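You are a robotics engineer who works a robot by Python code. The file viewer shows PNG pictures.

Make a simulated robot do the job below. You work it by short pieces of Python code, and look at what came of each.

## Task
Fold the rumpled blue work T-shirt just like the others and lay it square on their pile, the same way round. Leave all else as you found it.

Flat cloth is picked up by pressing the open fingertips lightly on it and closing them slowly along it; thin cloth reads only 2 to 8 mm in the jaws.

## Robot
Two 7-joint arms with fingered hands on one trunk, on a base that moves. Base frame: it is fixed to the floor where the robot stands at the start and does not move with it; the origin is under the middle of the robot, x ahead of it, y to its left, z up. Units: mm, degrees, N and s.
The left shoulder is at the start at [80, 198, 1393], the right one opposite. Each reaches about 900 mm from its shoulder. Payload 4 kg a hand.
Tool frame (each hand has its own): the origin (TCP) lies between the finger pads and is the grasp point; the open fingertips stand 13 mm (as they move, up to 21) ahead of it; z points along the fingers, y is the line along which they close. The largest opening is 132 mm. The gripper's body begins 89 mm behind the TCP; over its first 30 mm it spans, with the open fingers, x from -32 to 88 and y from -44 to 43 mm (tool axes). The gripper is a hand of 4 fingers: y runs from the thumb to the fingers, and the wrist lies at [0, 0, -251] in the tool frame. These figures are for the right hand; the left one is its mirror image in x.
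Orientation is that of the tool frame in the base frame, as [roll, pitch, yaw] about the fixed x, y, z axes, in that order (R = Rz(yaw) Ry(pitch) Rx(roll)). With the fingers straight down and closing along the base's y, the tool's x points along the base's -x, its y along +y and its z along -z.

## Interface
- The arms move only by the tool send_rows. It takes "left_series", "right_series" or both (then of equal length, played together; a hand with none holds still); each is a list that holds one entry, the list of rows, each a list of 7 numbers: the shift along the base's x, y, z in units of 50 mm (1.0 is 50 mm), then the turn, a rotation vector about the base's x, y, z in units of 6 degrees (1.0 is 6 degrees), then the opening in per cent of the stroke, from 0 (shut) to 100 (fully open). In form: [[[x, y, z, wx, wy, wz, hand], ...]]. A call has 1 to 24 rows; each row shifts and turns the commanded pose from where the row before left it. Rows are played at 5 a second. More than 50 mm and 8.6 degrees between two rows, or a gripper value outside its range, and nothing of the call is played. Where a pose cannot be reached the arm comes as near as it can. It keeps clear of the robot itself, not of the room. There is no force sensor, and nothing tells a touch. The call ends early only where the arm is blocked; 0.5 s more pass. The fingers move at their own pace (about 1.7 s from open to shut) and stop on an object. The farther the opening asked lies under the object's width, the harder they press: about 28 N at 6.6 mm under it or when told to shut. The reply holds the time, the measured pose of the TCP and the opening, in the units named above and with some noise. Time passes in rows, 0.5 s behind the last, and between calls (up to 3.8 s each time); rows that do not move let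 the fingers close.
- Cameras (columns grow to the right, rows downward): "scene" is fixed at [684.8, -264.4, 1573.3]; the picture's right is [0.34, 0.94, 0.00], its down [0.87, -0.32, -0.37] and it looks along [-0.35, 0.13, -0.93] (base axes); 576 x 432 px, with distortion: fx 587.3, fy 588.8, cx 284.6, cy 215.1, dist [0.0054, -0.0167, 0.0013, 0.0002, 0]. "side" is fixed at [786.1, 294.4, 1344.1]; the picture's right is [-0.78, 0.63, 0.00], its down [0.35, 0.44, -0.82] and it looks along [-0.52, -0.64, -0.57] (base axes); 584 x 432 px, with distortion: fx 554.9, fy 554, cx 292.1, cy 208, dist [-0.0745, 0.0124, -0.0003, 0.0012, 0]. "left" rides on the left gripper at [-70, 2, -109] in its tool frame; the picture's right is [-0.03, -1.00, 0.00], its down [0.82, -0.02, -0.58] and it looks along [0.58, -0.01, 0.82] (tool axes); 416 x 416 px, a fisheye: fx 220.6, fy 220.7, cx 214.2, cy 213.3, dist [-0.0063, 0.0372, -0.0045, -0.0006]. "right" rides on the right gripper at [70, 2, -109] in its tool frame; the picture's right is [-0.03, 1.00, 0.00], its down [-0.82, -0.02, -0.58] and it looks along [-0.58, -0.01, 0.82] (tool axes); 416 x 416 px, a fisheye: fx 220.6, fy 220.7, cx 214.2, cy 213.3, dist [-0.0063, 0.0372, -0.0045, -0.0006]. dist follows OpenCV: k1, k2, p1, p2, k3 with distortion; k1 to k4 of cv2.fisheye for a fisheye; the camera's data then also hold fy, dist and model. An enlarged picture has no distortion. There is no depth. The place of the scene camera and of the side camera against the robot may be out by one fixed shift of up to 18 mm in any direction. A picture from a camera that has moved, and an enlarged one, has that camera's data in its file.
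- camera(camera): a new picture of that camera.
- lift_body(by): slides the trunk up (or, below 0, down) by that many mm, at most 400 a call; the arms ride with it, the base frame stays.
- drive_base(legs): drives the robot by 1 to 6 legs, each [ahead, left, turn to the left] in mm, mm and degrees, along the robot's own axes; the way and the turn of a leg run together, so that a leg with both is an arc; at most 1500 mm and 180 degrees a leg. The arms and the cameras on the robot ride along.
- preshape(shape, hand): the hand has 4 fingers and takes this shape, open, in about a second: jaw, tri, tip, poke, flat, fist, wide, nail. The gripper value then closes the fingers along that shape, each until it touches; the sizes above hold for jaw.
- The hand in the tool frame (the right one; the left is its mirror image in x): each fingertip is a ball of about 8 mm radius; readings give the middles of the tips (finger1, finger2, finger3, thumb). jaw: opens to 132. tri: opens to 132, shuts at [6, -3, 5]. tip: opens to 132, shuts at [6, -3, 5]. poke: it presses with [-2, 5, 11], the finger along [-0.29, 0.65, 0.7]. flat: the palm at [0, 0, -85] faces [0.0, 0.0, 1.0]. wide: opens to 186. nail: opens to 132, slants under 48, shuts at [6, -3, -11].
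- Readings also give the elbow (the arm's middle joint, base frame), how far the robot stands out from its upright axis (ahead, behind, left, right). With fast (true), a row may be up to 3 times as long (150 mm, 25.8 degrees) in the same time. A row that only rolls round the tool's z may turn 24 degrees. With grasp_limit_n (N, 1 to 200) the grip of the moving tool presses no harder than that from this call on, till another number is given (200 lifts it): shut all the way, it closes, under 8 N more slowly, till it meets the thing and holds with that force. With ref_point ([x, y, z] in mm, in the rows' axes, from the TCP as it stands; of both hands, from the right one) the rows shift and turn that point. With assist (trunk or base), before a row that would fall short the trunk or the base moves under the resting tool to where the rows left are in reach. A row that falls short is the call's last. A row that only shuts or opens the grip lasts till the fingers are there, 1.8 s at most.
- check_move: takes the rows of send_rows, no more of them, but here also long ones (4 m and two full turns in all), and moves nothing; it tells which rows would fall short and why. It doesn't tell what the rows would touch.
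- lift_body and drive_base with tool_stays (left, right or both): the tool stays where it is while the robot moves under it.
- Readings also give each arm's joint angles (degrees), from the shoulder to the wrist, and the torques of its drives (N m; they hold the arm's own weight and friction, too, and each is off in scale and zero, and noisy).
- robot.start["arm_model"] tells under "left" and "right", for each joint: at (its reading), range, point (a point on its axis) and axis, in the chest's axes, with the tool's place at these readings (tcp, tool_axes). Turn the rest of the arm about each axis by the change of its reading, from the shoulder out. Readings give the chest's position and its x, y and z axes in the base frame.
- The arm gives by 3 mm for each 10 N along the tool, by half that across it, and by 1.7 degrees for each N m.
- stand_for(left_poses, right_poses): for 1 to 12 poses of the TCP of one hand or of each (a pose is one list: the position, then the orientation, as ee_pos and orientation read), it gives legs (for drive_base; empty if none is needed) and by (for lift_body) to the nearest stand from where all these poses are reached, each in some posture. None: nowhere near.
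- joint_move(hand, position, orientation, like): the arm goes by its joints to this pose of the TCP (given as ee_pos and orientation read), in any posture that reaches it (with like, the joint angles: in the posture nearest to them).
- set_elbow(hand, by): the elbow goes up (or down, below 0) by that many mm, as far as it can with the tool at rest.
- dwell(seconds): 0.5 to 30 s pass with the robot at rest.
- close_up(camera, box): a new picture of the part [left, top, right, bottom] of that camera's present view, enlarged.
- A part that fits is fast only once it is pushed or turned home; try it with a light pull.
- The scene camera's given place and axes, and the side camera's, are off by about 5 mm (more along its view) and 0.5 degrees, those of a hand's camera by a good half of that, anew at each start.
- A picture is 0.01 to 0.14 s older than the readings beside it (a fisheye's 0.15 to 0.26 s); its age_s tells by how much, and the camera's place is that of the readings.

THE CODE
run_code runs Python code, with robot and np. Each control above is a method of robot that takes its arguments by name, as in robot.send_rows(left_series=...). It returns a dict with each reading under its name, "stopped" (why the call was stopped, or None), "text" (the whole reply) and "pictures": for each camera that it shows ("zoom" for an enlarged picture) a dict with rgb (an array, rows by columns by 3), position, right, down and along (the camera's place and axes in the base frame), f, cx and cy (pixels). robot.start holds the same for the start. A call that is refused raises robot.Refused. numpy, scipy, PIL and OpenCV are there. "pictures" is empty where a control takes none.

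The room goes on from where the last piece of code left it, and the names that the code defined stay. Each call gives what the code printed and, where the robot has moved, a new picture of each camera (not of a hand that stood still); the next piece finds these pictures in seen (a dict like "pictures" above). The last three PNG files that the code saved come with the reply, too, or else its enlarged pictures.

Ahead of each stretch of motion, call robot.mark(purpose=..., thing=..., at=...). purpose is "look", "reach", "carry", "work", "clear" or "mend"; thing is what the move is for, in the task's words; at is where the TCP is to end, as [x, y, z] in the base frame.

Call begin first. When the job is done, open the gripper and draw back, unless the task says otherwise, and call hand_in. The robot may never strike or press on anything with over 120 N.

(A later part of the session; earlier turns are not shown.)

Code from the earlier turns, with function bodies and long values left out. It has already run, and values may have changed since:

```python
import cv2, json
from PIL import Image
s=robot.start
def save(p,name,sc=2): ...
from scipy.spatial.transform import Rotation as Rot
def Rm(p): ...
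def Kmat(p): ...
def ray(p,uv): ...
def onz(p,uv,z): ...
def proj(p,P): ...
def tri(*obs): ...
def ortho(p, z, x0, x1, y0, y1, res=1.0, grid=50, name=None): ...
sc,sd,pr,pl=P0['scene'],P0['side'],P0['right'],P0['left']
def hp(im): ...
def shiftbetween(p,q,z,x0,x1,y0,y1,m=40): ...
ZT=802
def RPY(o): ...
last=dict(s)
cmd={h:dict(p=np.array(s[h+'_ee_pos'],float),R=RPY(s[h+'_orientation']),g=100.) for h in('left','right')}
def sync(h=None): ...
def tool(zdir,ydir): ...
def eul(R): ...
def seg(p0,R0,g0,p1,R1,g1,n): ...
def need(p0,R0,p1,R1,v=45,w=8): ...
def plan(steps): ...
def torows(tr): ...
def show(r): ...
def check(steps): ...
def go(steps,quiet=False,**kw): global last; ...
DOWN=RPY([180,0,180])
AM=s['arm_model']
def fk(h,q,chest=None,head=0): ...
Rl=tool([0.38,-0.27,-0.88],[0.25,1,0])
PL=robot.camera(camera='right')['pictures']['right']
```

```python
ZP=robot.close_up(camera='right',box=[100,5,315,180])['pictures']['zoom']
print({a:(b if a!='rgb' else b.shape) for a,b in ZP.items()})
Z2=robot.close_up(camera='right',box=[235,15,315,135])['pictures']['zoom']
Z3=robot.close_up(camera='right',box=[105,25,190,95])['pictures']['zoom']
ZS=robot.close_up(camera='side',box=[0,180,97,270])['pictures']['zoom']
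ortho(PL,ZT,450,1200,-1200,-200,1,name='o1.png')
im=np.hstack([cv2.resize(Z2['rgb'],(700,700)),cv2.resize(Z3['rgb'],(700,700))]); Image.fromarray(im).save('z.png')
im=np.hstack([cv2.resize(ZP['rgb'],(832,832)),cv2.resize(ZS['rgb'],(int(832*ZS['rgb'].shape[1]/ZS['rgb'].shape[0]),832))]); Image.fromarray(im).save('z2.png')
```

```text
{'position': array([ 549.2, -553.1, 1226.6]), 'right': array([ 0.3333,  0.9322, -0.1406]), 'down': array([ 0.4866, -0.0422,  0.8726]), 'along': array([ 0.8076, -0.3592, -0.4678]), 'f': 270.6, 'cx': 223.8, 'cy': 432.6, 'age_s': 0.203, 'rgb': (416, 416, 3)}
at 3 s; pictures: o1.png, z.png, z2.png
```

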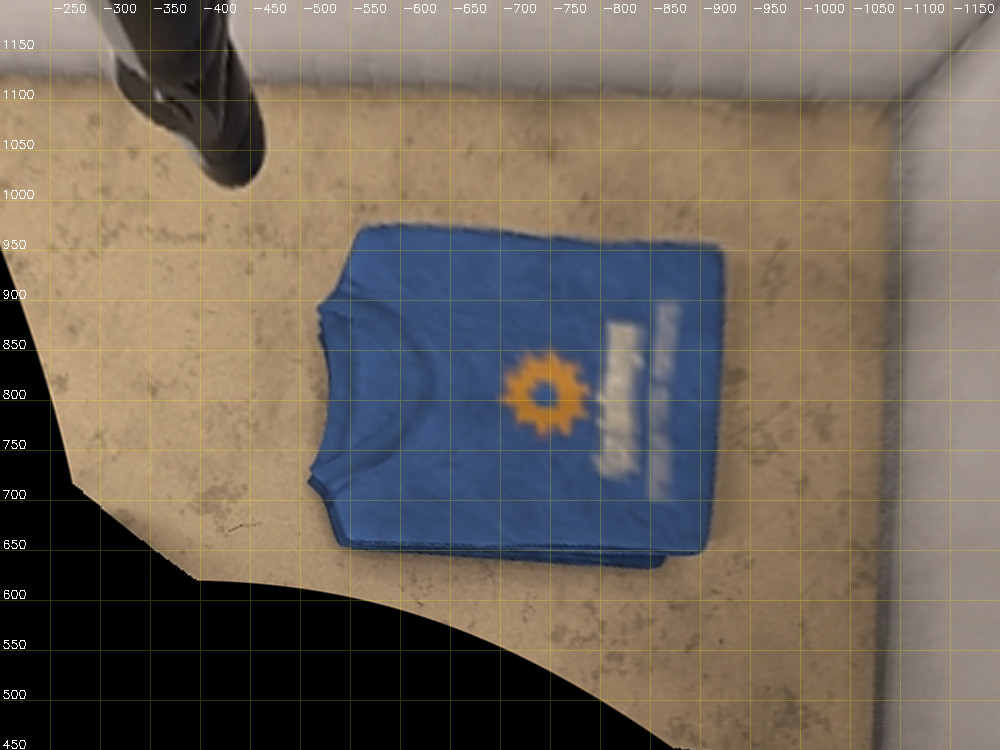

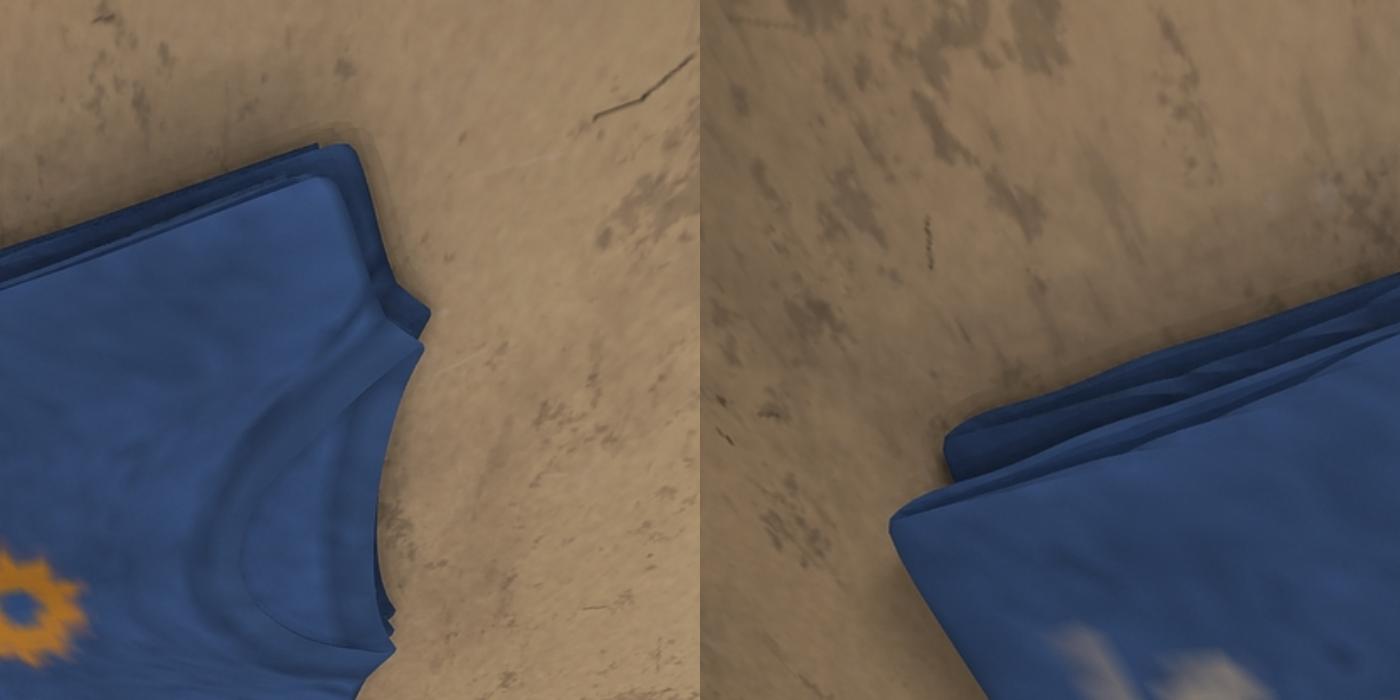

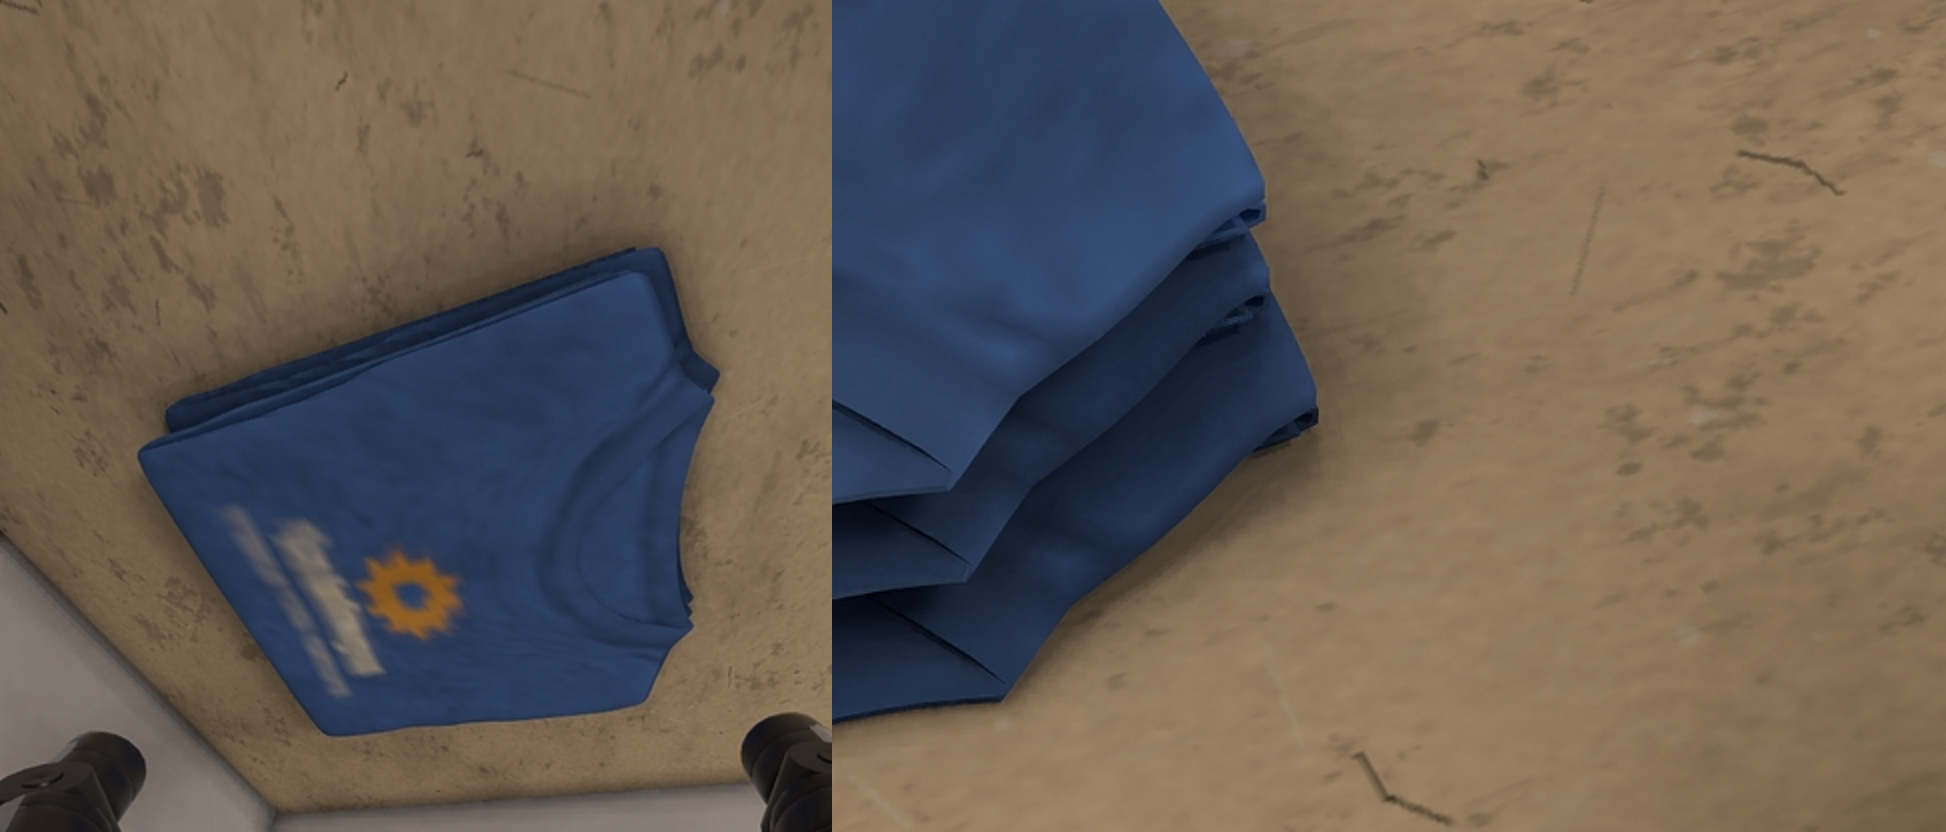

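```python
k=ZS['rgb'].shape[0]/832
print(tri((ZS,((950-832)*k,487*k)),(Z2,(424*416/700,347*416/700))))
print(tri((ZS,((1003-832)*k,697*k)),(Z2,(431*416/700,314*416/700))))
print(tri((ZS,((1740-832)*k,153*k)),(Z2,(595*416/700,118*416/700))))
print(tri((ZS,((1262-832)*k,188*k)),(Z2,(325*416/700,180*416/700))))
ortho(ZP,848,560,1000,-950,-450,0.5,name='o1.png')
```

```text
(array([ 715.8, -511.4,  836.7]), [0.9, 0.9])
(array([ 720.4, -505. ,  797.7]), [1.2, 1.2])
(array([ 620.2, -464.7,  887.9]), [31.2, 31.2])
(array([ 649.5, -548. ,  850.1]), [0.9, 0.9])
at 3 s; pictures: o1.png
```

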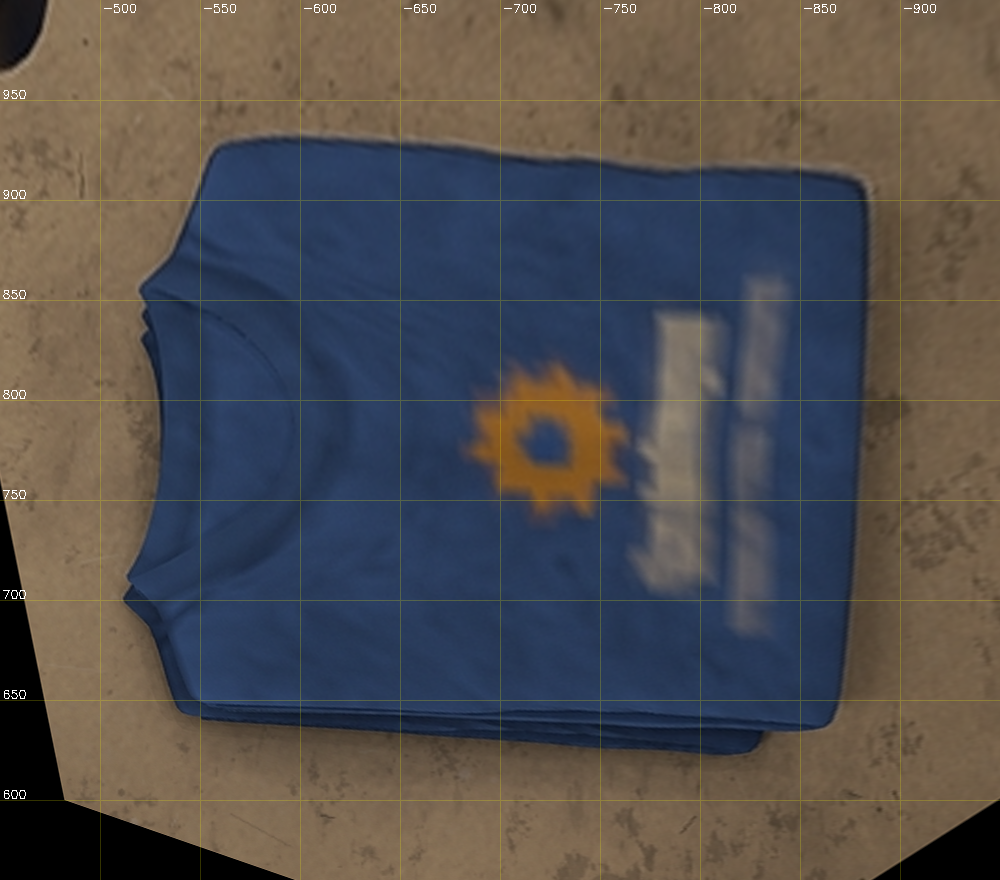

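```python
def zoom(cam,box): return robot.close_up(camera=cam,box=[int(b) for b in box])['pictures']['zoom']
def mosaic(cam,box,nx,ny,name=None,scale=None):
    # stitched sharp enlargement as one pinhole picture
    zs=[]; l,t,r,b=box
    for j in range(ny):
        for i in range(nx):
            w=(r-l)/nx; h=(b-t)/ny
            zs.append(zoom(cam,[max(l+i*w-3,0),max(t+j*h-3,0),min(l+(i+1)*w+3,r),min(t+(j+1)*h+3,b)]))
    f=scale or np.median([z['f'] for z in zs])
    lo=np.min([[-z['cx']/z['f'],-z['cy']/z['f']] for z in zs],0); hi=np.max([[(z['rgb'].shape[1]-z['cx'])/z['f'],(z['rgb'].shape[0]-z['cy'])/z['f']] for z in zs],0)
    W,H=((hi-lo)*f).astype(int); cx,cy=-lo*f
    acc=np.zeros((H,W,3),np.float32); wt=np.zeros((H,W),np.float32)
    for z in zs:
        k=f/z['f']; M=np.array([[k,0,cx-k*z['cx']],[0,k,cy-k*z['cy']]])
        h,w=z['rgb'].shape[:2]; yy,xx=np.mgrid[:h,:w]; m=(np.minimum(np.minimum(xx,w-1-xx),np.minimum(yy,h-1-yy))).astype(np.float32)**2
        a=cv2.warpAffine(z['rgb'].astype(np.float32),M,(W,H),flags=cv2.INTER_CUBIC,borderMode=cv2.BORDER_REPLICATE); mm=cv2.warpAffine(m,M,(W,H))
        acc+=a*mm[...,None]; wt+=mm
    p={k:zs[0][k] for k in('position','right','down','along')}; p.update(f=f,cx=cx,cy=cy,rgb=np.clip(acc/np.maximum(wt,1e-6)[...,None],0,255).astype(np.uint8))
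    if name: Image.fromarray(bright(p['rgb'])).save(name)
    return p
def bright(im,g=0.7): return (255*(im/255.)**g).astype(np.uint8)
A=mosaic('scene',[185,250,425,432],2,2,'a.png'); B=mosaic('side',[60,205,275,415],2,2,'b.png')
print(A['rgb'].shape,B['rgb'].shape)
```

```text
(839, 1118, 3) (848, 1007, 3)
at 3 s; pictures: a.png, b.png
```

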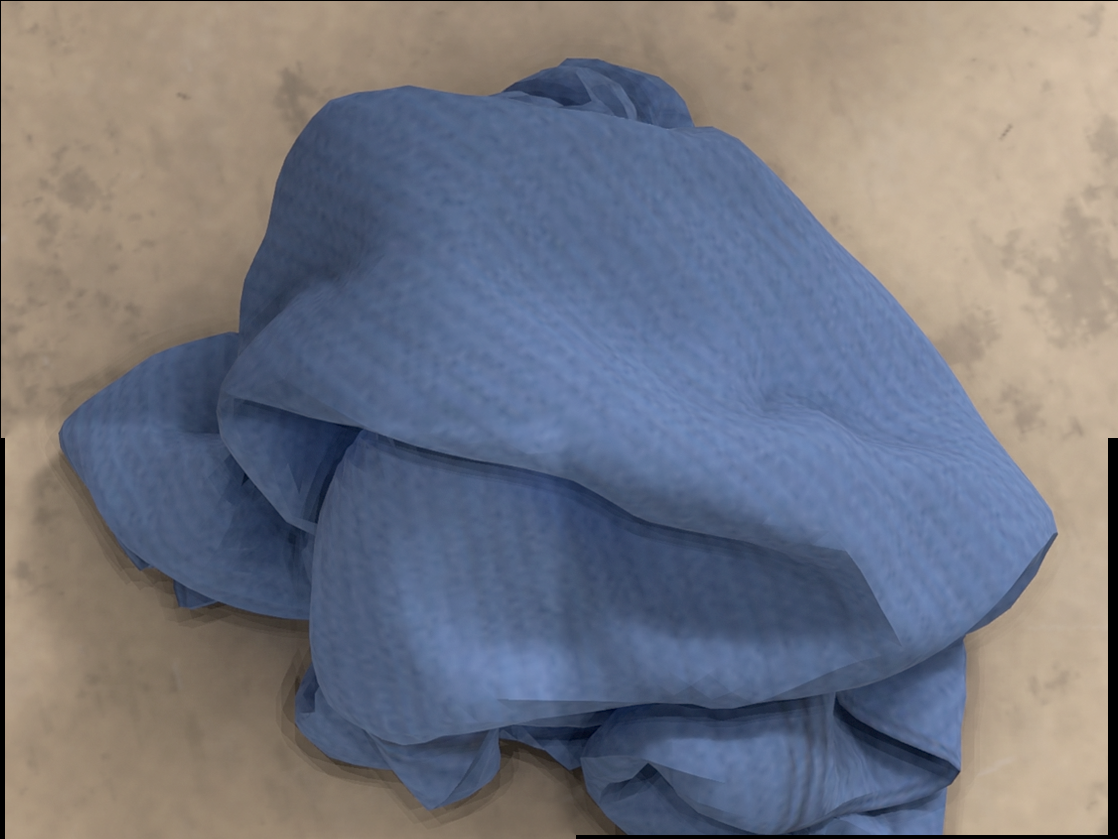

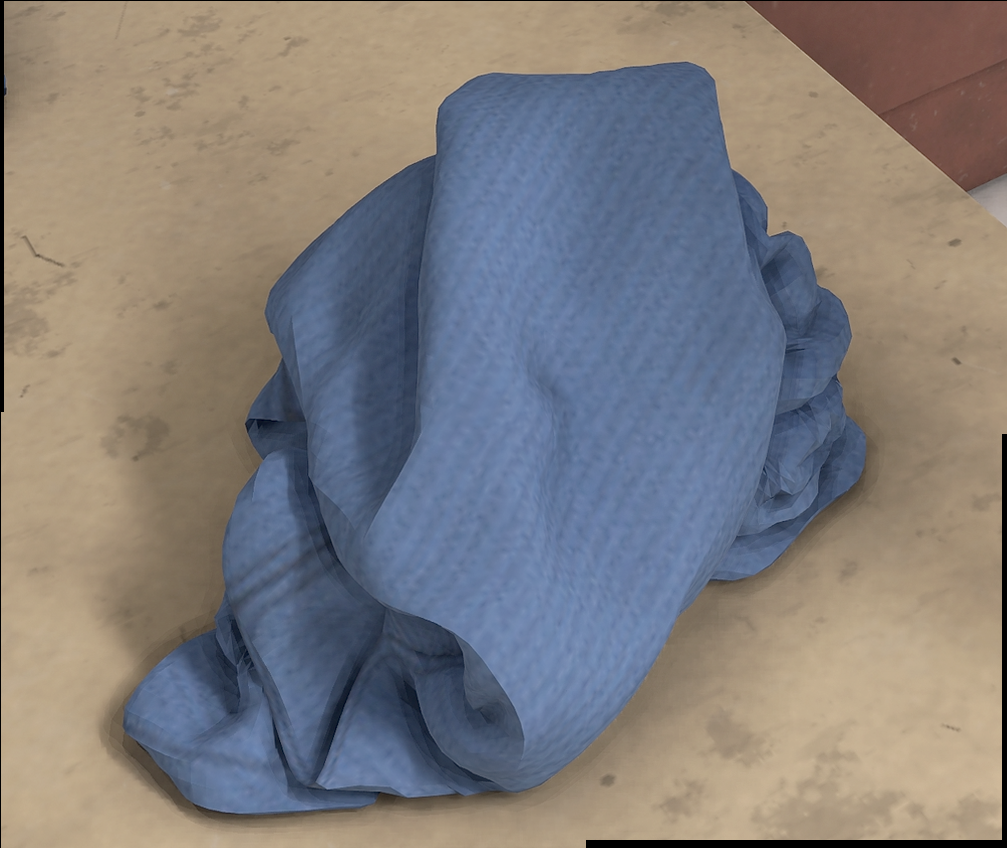

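```python
print(tri((A,(820,760)),(B,(280,580))), tri((A,(958,772)),(B,(315,787))), tri((A,(1055,533)),(B,(523,755))), tri((A,(330,100)),(B,(700,65))))
Ra=tool([0.22,0.05,-1],[0,1,0])
robot.mark(purpose='reach',thing='rumpled blue T-shirt',at=[715,-200,1030])
r=go([dict(right=([715,-200,1030],Ra,100))])
C=mosaic('right',[110,0,320,210],2,2,'a.png',scale=600)
```

```text
(array([ 681.2, -167.6,  856.2]), [1.5, 1.5]) (array([ 696.3, -128.3,  814.7]), [1.3, 1.3]) (array([649.9, -83.2, 837.8]), [2.1, 2.1]) (array([ 491.6, -231.3,  919.9]), [1.4, 1.4])
left [384.4, 54.7, 943.3] [-179.9, -0.1, 180.0] w 131.9 q [-25.3, -26.0, 54.5, 83.5, 121.2, 146.2, -123.4] elb [114.3, 180.8, 1116.0]
right [714.8, -200.9, 1032.0] [177.3, 12.4, -179.9] w 131.8 q [1.5, 41.2, 20.5, 45.4, 144.3, 116.2, 50.1] elb [352.2, -203.8, 1223.1]
base [-2.9, -0.9, -0.1] chest [3.3, -0.1, 1397.3] t 6.5 stopped None
at 7 s; pictures: scene, right, side, a.png
```

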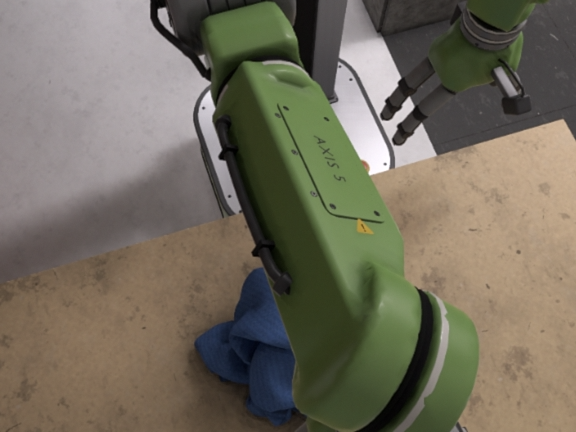

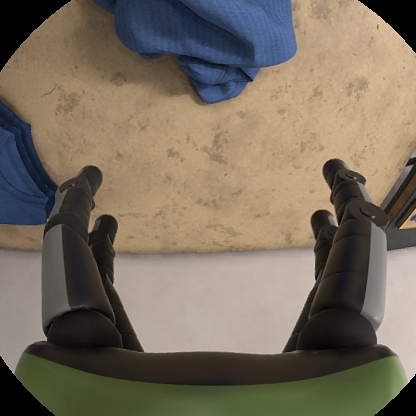

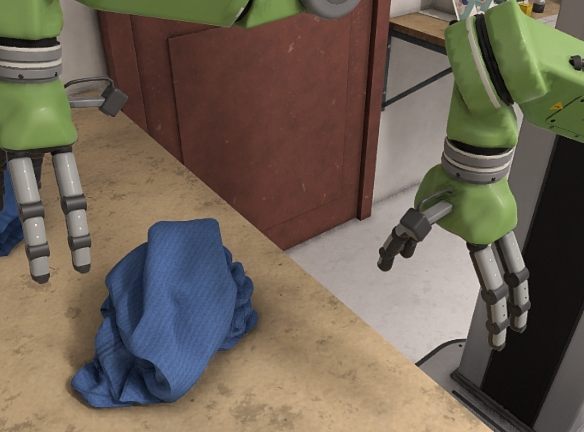

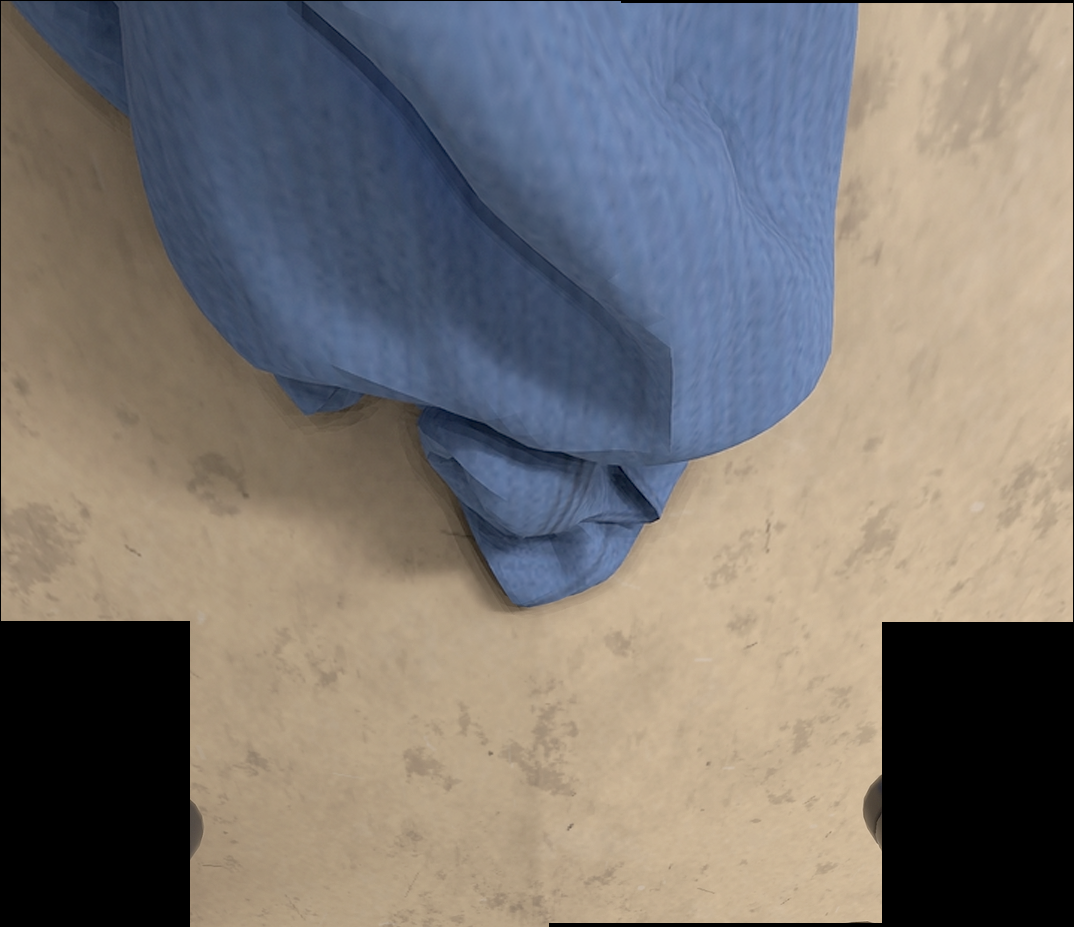

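```python
C2=zoom('right',[170,45,270,115]); Image.fromarray(cv2.resize(bright(C2['rgb']),(900,900),interpolation=cv2.INTER_CUBIC)).save('a.png')
PC=seen['right']
for z in [795,800,805]:
    print(z,'C-PL',shiftbetween(PC,PL,z,650,900,-480,-330),'C-sd',shiftbetween(PC,sd,z,660,730,-480,-300),'PL-sd',shiftbetween(PL,sd,z,630,710,-490,-400),'C-sc',shiftbetween(PC,sc,z,660,730,-60,60),'C-r0',shiftbetween(PC,pr,z,650,800,-480,-340))
ortho(PC,ZT,500,1200,-600,450,1.2,name='o1.png');
```

```text
795 C-PL (0.26, (-1, 10)) C-sd (0.93, (-1, 8)) PL-sd (0.94, (0, -2)) C-sc (0.94, (-1, 5)) C-r0 (0.86, (11, 4))
800 C-PL (0.26, (-1, 5)) C-sd (0.94, (1, 11)) PL-sd (0.94, (2, 6)) C-sc (0.94, (0, 7)) C-r0 (0.85, (4, 2))
805 C-PL (0.26, (-2, 0)) C-sd (0.92, (3, 14)) PL-sd (0.92, (5, 14)) C-sc (0.94, (1, 8)) C-r0 (0.85, (-2, 1))
at 7 s; pictures: a.png, o1.png
```

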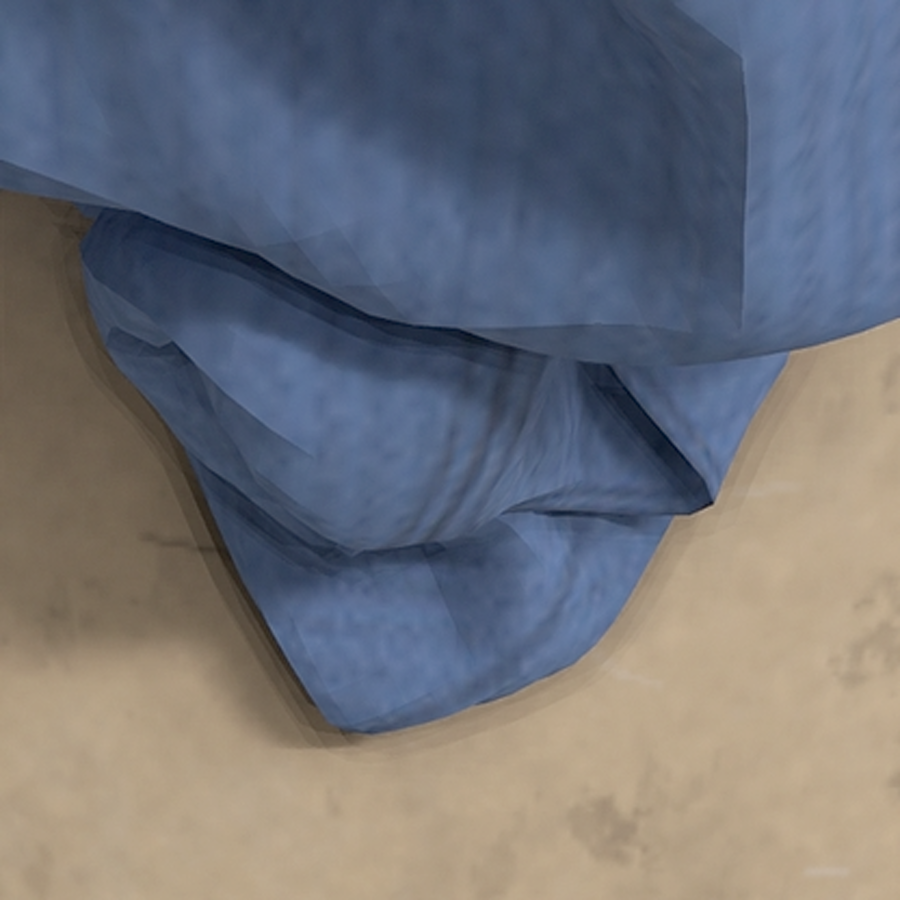

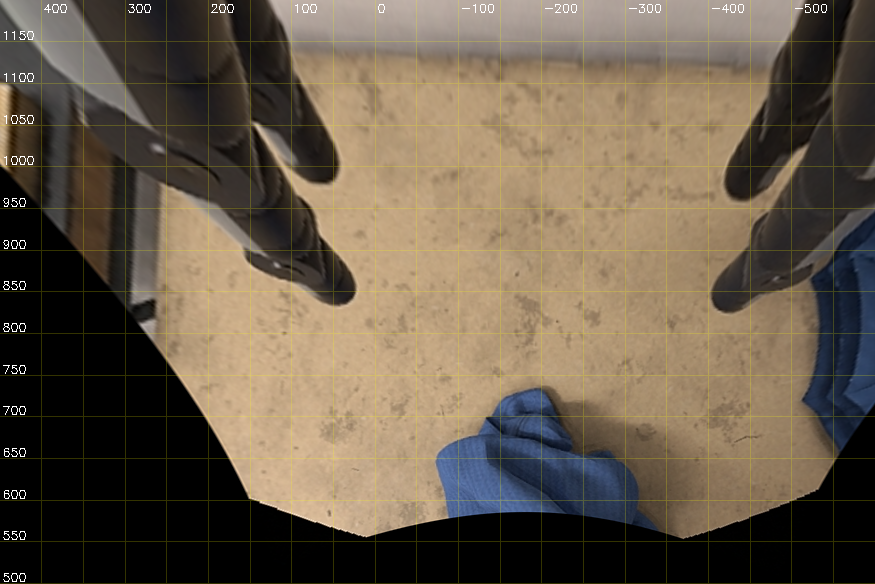

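```python
ZT=803
robot.mark(purpose='reach',thing='rumpled blue T-shirt',at=[706,-178,822])
r=robot.drive_base(legs=[[130,-95,-2.4]],tool_stays='right'); last=r; sync(); show(r); print(r['stands out'])
print(onz(C2,np.array([(400,560),(360,730),(712,505),(200,480),(480,450)])*416/900,830).round())
```

```text
left [516.3, -61.1, 943.1] [-180.0, -0.1, 177.5] w 131.9 q [-25.3, -25.9, 54.4, 83.3, 121.2, 146.2, -123.4] elb [250.6, 76.5, 1114.1]
right [714.8, -201.9, 1031.6] [177.1, 12.2, 179.8] w 131.8 q [-13.0, 11.0, 40.4, 68.9, 128.3, 137.7, 48.4] elb [384.1, -267.2, 1156.7]
base [128.1, -102.9, -2.4] chest [131.3, -99.1, 1396.7] t 10.5 stopped None
[622.0, 275.0, 303.0, 279.0]
[[ 700. -188.  830.]
 [ 725. -195.  830.]
 [ 694. -138.  830.]
 [ 688. -219.  830.]
 [ 685. -175.  830.]]
at 11 s; pictures: scene, left, side
```

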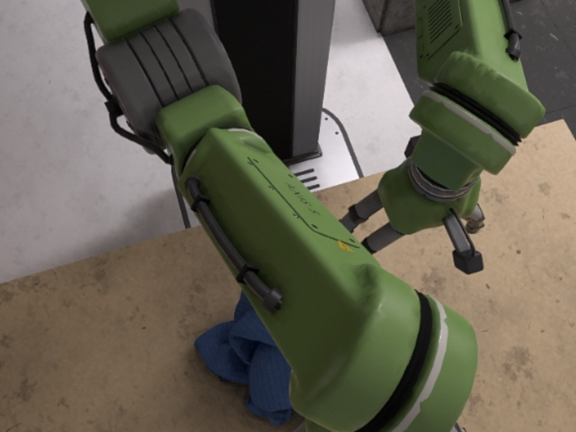

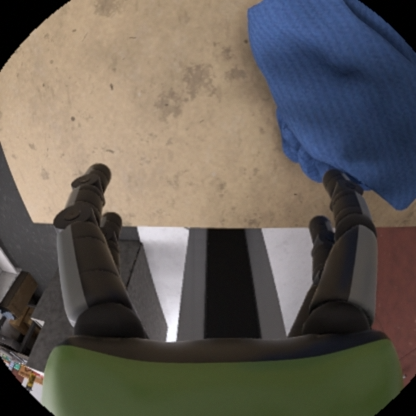

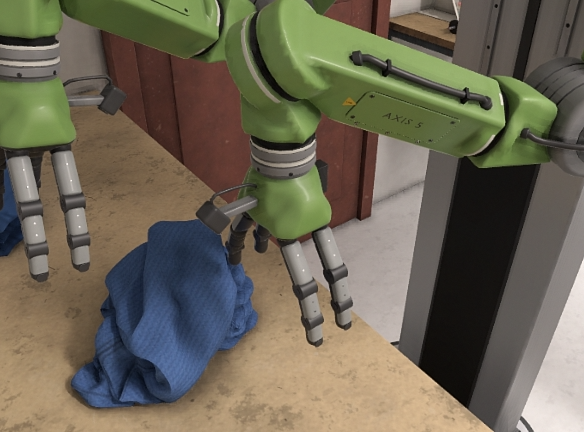

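```python
from scipy.optimize import least_squares
def ik(h,p,R,q0=None,chest=None,head=None,tries=1):
    m=AM[h]; lo,hi=np.array(m['range']).T; head=last['robot x, y, heading'][2] if head is None else head
    q0=np.array(last[h+'_joint angles'] if q0 is None else q0,float); best=None
    for t in range(tries):
        qs=q0 if t==0 else np.random.uniform(lo,hi)
        def f(q):
            a,Q,_=fk(h,q,chest,head); return np.r_[a-p,np.degrees((Q*R.inv()).as_rotvec())*4,(q-qs)*0.01]
        o=least_squares(f,np.clip(qs,lo+1.1,hi-1.1),bounds=(lo+1,hi-1),max_nfev=60)
        e=np.linalg.norm(o.fun[:6])
        if best is None or e<best[1]-0.5: best=(o.x.round(),round(e,1))
    return best
Rg=tool([0.08,0,-1],[0,1,0])
RLo=tool([0.25,-0.92,-0.3],[0,0,-1])
Rup=tool([0.75,0.55,-0.1],[-0.55,0.75,0])
steps=[dict(right=([704,-181,900],Rg,88),left=([510,60,1090],tool([0.15,-0.55,-0.8],[0,1,0]),100)),dict(right=([704,-181,821],Rg,88),left=([500,170,1200],RLo,100))]
check(steps+[dict(right=([680,-181,1150],Rg,0)),dict(right=([560,-160,1700],Rup,0))])
```

```text
32 rows: left hand would fall short: row 2, 3, 4, 5, 6, 7, 8, 9, 10, 11, 12, 13, 14, 15, 16 (row 2: the arm would meet the robot's body; short by 27.0 mm and 5.0 degrees; the last pose is in reach with the trunk moved by -200.0 mm; with assist the robot looks for a place from which the rows are in reach)
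right hand would fall short: row 11, 12, 13, 14, 15, 16 (row 11: joint 3, 6 at its end (1 is at the shoulder); short by 54.0 mm and 8.0 degrees; another posture of the arm reaches the last pose; with assist the robot looks for a place from which the rows are in reach)
left fingertips at the last pose, as now bent (base frame): [[511.0, 192.0, 1129.0], [477.0, 182.0, 1129.0], [488.0, 139.0, 1270.0], [523.0, 149.0, 1270.0]]
right fingertips at the last pose, as now bent (base frame): [[519.0, -99.0, 1681.0], [522.0, -96.0, 1717.0], [609.0, -216.0, 1717.0], [606.0, -218.0, 1681.0]]
at 11 s; pictures: scene, side
```

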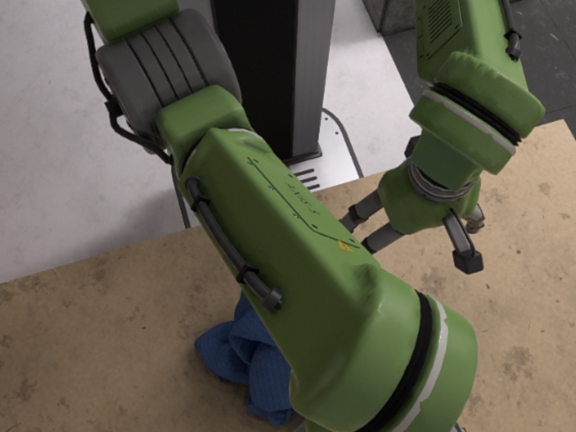

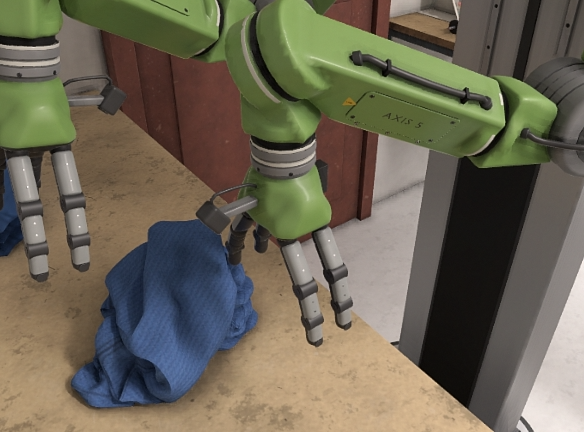

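```python
def chk(steps):
    tr=plan(steps) if isinstance(steps,list) else steps
    rows=torows(tr); n=len(next(iter(rows.values())))
    if n>24:
        k=int(np.ceil(n/24)); idx=sorted(set(list(range(n-1,-1,-k))))
        rows=torows({h:[T[i] for i in idx] for h,T in tr.items()})
    r=robot.check_move(**{h+'_series':[v] for h,v in rows.items()})
    t=' | '.join(l for l in r['text'].split('\n') if 'fingertips' not in l).replace('; with assist the robot looks for a place from which the rows are in reach','')
    print(n,'rows:',t); return 'every row' in t
RLo=tool([0.45,-0.8,-0.35],[0,0,-1])
s1=[dict(right=([704,-181,900],Rg,88),left=([590,70,1000],tool([0.25,-0.45,-0.85],[0.2,1,0]),100)),dict(right=([704,-181,821],Rg,88),left=([620,190,1130],RLo,100))]
chk(s1)
Rmid=tool([0.7,0.1,-0.7],[0,1,0]); Rup=tool([0.95,0.3,0.05],[-0.3,1,0])
chk([dict(right=([704,-181,821],Rg,88)),dict(right=([720,-160,1150],Rmid,0)),dict(right=([740,-110,1450],tool([0.95,0.3,-0.2],[-0.3,1,0]),0)),dict(right=([700,-110,1720],Rup,0))])
```

```text
13 rows: left hand would fall short: row 10, 11, 12, 13 (row 10: joint 5, 6 at its end (1 is at the shoulder); short by 22.0 mm and 8.0 degrees; another posture of the arm reaches the last pose)
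27 rows: every row is in reach
at 11 s; pictures: scene, side
```

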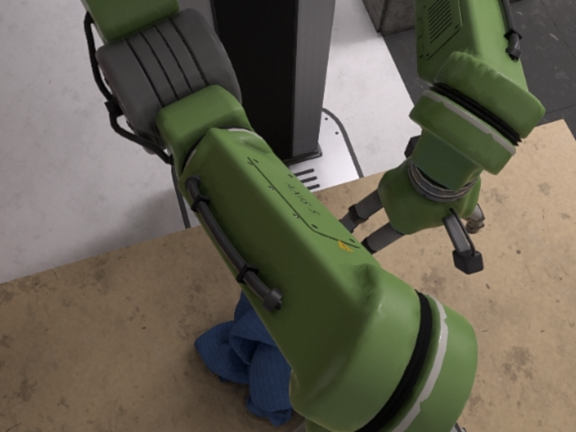

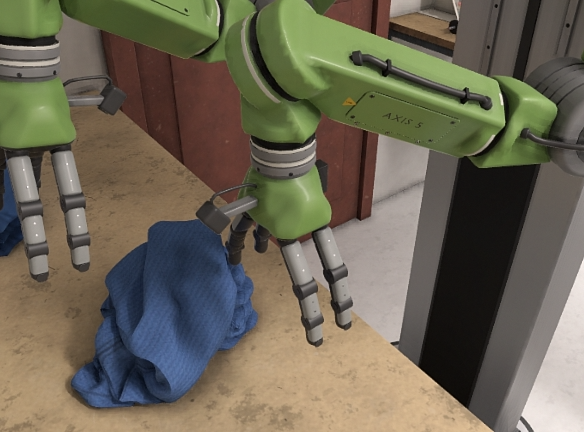

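```python
def sols(h,p,R,chest=None,head=None,n=14):
    out=[]; lo,hi=np.array(AM[h]['range']).T
    for i in range(n):
        q0=np.r_[0,10,40,70,np.random.uniform(-150,150),np.random.choice([-110,110]),np.random.uniform(-160,160)]
        q,e=ik(h,np.array(p,float),R,q0,chest,head)
        if e<2 and not any(np.abs(q[4:]-o[4:]).max()<30 for o in out): out.append(q)
    return [o.astype(int).tolist() for o in out]
for nm,p,R in [('obs',[620,190,1130],RLo),('down',[650,100,820],DOWN),('down flipped',[650,100,820],RPY([180,0,0])),('fwd45',[800,100,1000],tool([1,0,-1],[0,-1,0])),('fwd',[800,100,1400],tool([1,0,-0.1],[0,-1,0])),('in',[700,0,1100],tool([0.6,-0.8,-0.1],[-0.8,-0.6,0])),('out',[600,300,820],tool([0,0.5,-1],[0,-1,0]))]:
    print(nm,sols('left',p,R))
print('R',sols('right',[700,-110,1720],Rup),sols('right',[650,-300,820],DOWN),sols('right',[700,-200,1100],tool([0.6,0.8,-0.1],[-0.8,0.6,0])))
```

```text
obs [[49, -16, 70, 52, 131, -145, 158]]
down [[3, 0, 35, 53, 145, 108, -125], [3, 1, 32, 56, 35, -109, 124]]
down flipped [[3, 6, 22, 64, 143, 112, 53], [3, -1, 38, 51, 34, -107, -57]]
fwd45 [[3, 1, 25, 87, 23, -80, -68], [3, -2, 31, 83, 158, 79, 67]]
fwd [[3, 4, 51, 100, 25, -84, -66], [3, -21, 90, 71, 163, 66, 71]]
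in [[20, -27, 57, 67, -123, 85, -15], [20, -12, 27, 90, 104, -87, -137]]
out [[16, 4, 9, 78, 122, 103, 45], [16, -7, 35, 59, 3, -97, -71]]
R [[-26, 55, 58, 73, 31, -114, -53], [-26, 60, 49, 80, 134, 118, 49]] [[-2, 8, 24, 58, 35, -109, -55], [-2, 12, 14, 65, 144, 112, 53]] [[14, -10, 28, 86, 103, -85, -138], [14, -28, 67, 55, -121, 83, -18]]
at 11 s; pictures: none, as the robot has not moved
```

```python
RLo=tool([0.4,-0.9,-0.1],[0,0,1]); pLo=[610,220,1190]
so=sols('left',pLo,RLo); print(so)
like=[q for q in so if q[5]<0][0]
robot.mark(purpose='reach',thing='rumpled blue T-shirt (second hold)',at=pLo)
r=robot.joint_move(hand='left',position=pLo,orientation=eul(RLo),like=like); last=r; sync('left'); show(r)
robot.mark(purpose='reach',thing='rumpled blue T-shirt',at=[704,-181,821])
r=go([dict(right=([705,-181,890],Rg,88)),dict(right=([704,-181,822],Rg,88),v=25)])
```

```text
[[53, -6, 92, 4, 152, -158, -25], [53, 11, 27, 76, -153, 159, 45]]
left [610.5, 219.4, 1191.0] [95.7, -0.1, 24.1] w 131.9 q [53.2, 0.5, 49.5, 58.7, 163.4, -159.7, -1.7] elb [314.4, 213.7, 1153.3]
right [715.1, -200.6, 1032.1] [177.2, 12.1, 179.8] w 131.8 q [-13.0, 14.0, 33.0, 74.5, 126.7, 140.0, 46.7] elb [382.2, -266.2, 1149.1]
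base [128.0, -102.8, -2.4] chest [131.0, -96.7, 1400.5] t 17.9 stopped None
left [610.6, 219.5, 1190.9] [95.7, -0.1, 24.1] w 131.9 q [53.2, 0.5, 50.6, 58.7, 163.8, -159.5, -0.7] elb [315.9, 216.3, 1146.8]
right [703.6, -180.1, 820.5] [180.0, 4.4, -179.9] w 115.1 q [-16.1, 25.6, 6.5, 56.4, 147.8, 101.1, 72.2] elb [387.4, -253.4, 1117.5]
base [128.0, -102.8, -2.4] chest [132.4, -97.2, 1391.1] t 20.3 stopped None
at 20 s; pictures: scene, right, left, side
```

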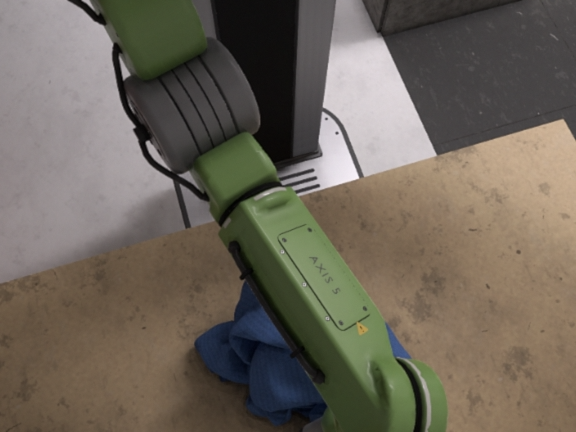

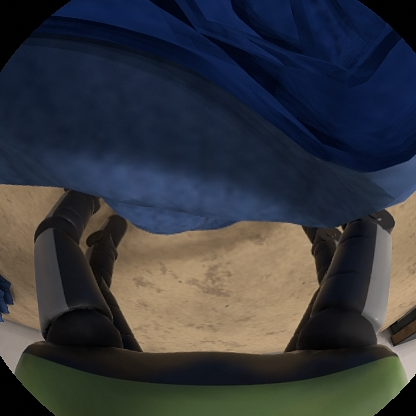

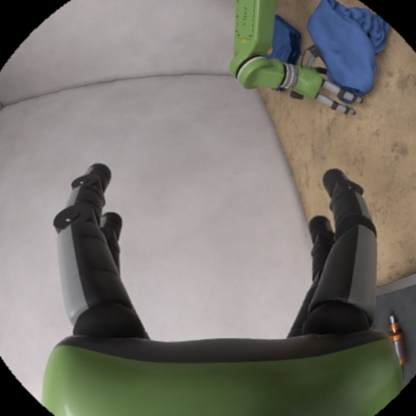

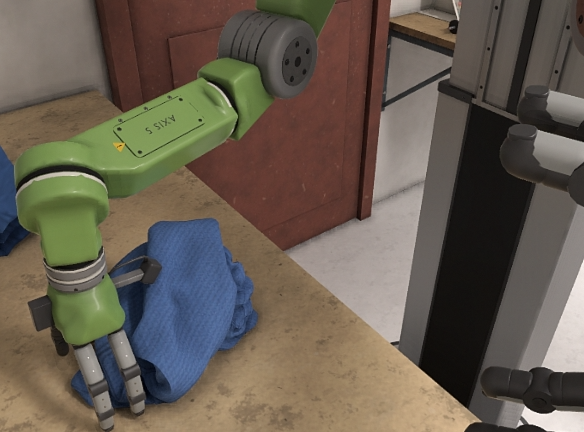

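```python
robot.mark(purpose='work',thing='rumpled blue T-shirt: take it up and let it hang out',at=[700,-110,1720])
r=go([dict(right=(None,None,0),n=9),dict(right=(None,None,0),n=2)])
if r['right_grip_width']>1.0:
    r=go([dict(right=([708,-178,900],tool([0.2,0,-1],[0,1,0]),0),v=28),dict(right=([720,-160,1150],Rmid,0))])
```

```text
left [610.2, 219.5, 1191.1] [95.7, -0.1, 24.1] w 131.9 q [53.2, 0.5, 50.6, 58.8, 163.8, -159.5, -0.8] elb [315.9, 216.3, 1146.8]
right [705.0, -180.8, 822.2] [180.0, 4.4, -179.9] w 0.0 q [-16.1, 25.6, 6.5, 56.4, 147.7, 101.3, 72.2] elb [387.4, -253.4, 1117.5]
base [128.0, -102.8, -2.4] chest [131.9, -97.1, 1391.2] t 25.8 stopped None
at 26 s; pictures: scene, right, side
```

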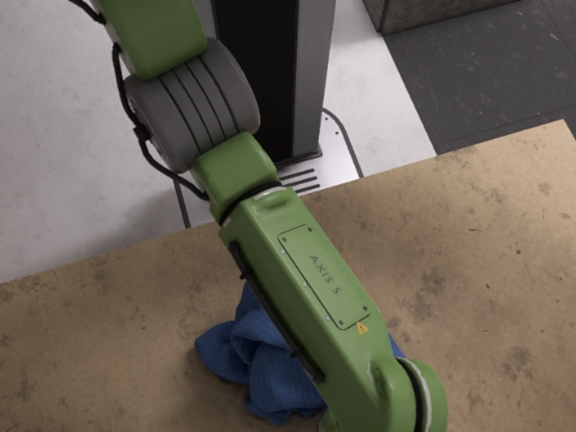

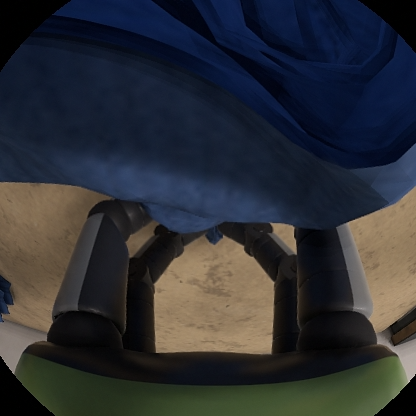

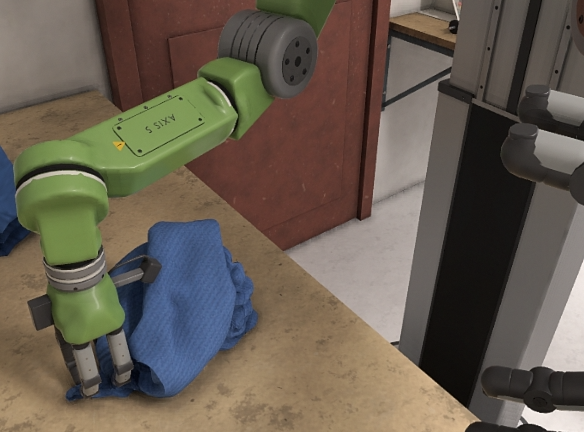

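```python
print(last['right_fingertips'])
r=go([dict(right=([708,-178,900],tool([0.2,0,-1],[0,1,0]),0),v=28),dict(right=([720,-160,1150],Rmid,0))])
```

```text
[[18.7, 13.7, 7.0], [-18.3, 9.2, 5.8], [-18.0, -9.1, 6.0], [17.8, -8.9, 6.8]]
left [610.2, 219.5, 1191.0] [95.7, -0.1, 24.1] w 131.9 q [53.2, 0.6, 50.5, 58.7, 163.7, -159.4, -0.9] elb [315.9, 216.3, 1146.8]
right [719.4, -160.7, 1151.6] [174.3, 45.0, 179.8] w 0.0 q [-20.9, 2.7, 35.0, 103.3, 132.4, 118.4, 62.4] elb [331.1, -256.3, 1115.9]
base [128.0, -102.8, -2.4] chest [130.9, -96.8, 1391.5] t 28.5 stopped None
at 29 s; pictures: scene, right, side
```

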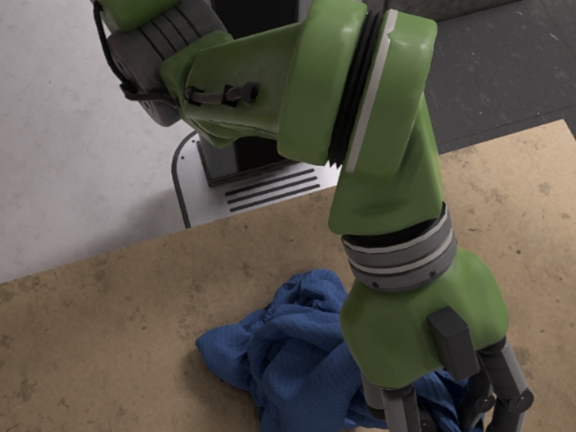

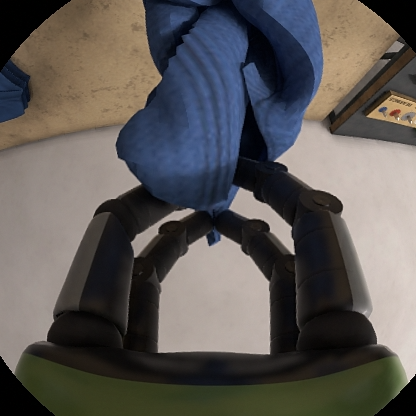

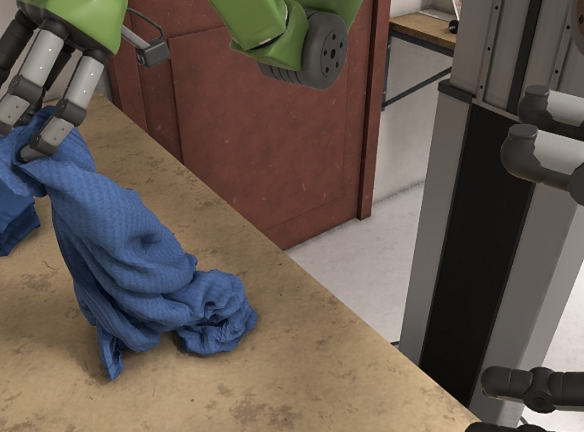

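```python
r=go([dict(right=([740,-130,1450],tool([0.95,0.25,-0.25],[-0.3,1,0]),0)),dict(right=([700,-130,1730],tool([0.95,0.2,0.0],[-0.3,1,0]),0))])
L=robot.camera(camera='left')['pictures']['left']
def view(p,target,up=(0,0,1),f=700,W=700,H=1000,name=None):
    # re-aim a picture as an upright pinhole view
    o=np.array(p['position'],float); a=np.array(target,float)-o; a/=np.linalg.norm(a); rt=np.cross(a,up); rt/=np.linalg.norm(rt); dn=np.cross(a,rt)
    ps=p['parts'] if 'parts' in p else [p]
    v,u=np.mgrid[:H,:W]; D=a+((u-W/2)/f)[...,None]*rt+((v-H/2)/f)[...,None]*dn; Pw=o+D.reshape(-1,3)*500
    acc=np.zeros((H,W,3),np.float32); wt=np.zeros((H,W),np.float32)
    for q in ps:
        uv=np.clip(proj(q,Pw),-5000,5000).astype(np.float32); U=uv[:,0].reshape(H,W); V=uv[:,1].reshape(H,W)
        h,w=q['rgb'].shape[:2]; m=np.clip(np.minimum(np.minimum(U,w-1-U),np.minimum(V,h-1-V)),0,30)*(1e-3 if (q.get('model') and len(ps)>1) else 1)
        acc+=cv2.remap(np.ascontiguousarray(q['rgb']),U,V,cv2.INTER_CUBIC).astype(np.float32)*m[...,None]; wt+=m
    out=dict(position=o,right=rt,down=dn,along=a,f=f,cx=W/2,cy=H/2,rgb=np.clip(acc/np.maximum(wt,1e-9)[...,None],0,255).astype(np.uint8))
    if name: Image.fromarray(bright(out['rgb'])).save(name)
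    return out
def sharp(cam,box,step=70):
    base=robot.camera(camera=cam)['pictures'][cam]; parts=[base]; l,t,r_,b=box; H,W=base['rgb'].shape[:2]
    nx=int(np.ceil((r_-l)/step)); ny=int(np.ceil((b-t)/step)); w=(r_-l)/nx; h=(b-t)/ny
    for j in range(ny):
        for i in range(nx):
            try: parts.append(zoom(cam,[max(l+i*w-4,0),max(t+j*h-4,0),min(l+(i+1)*w+4,W),min(t+(j+1)*h+4,H)]))
            except robot.Refused as e: pass
    return dict(position=base['position'],parts=parts)
V=view(L,[700,-130,1250],f=420,W=600,H=1100,name='a.png')
```

```text
left [610.7, 219.9, 1191.0] [95.7, -0.1, 24.1] w 131.9 q [53.2, 0.6, 50.5, 58.7, 163.7, -159.4, -0.8] elb [315.9, 216.3, 1146.8]
right [698.6, -129.3, 1731.2] [-77.5, 89.9, -65.5] w 0.0 q [-27.3, 63.1, 53.5, 71.9, 125.3, 121.4, 46.3] elb [457.2, -180.3, 1423.3]
base [128.0, -102.8, -2.4] chest [132.7, -97.5, 1392.1] t 36.3 stopped None
at 37 s; pictures: scene, right, side, a.png
```

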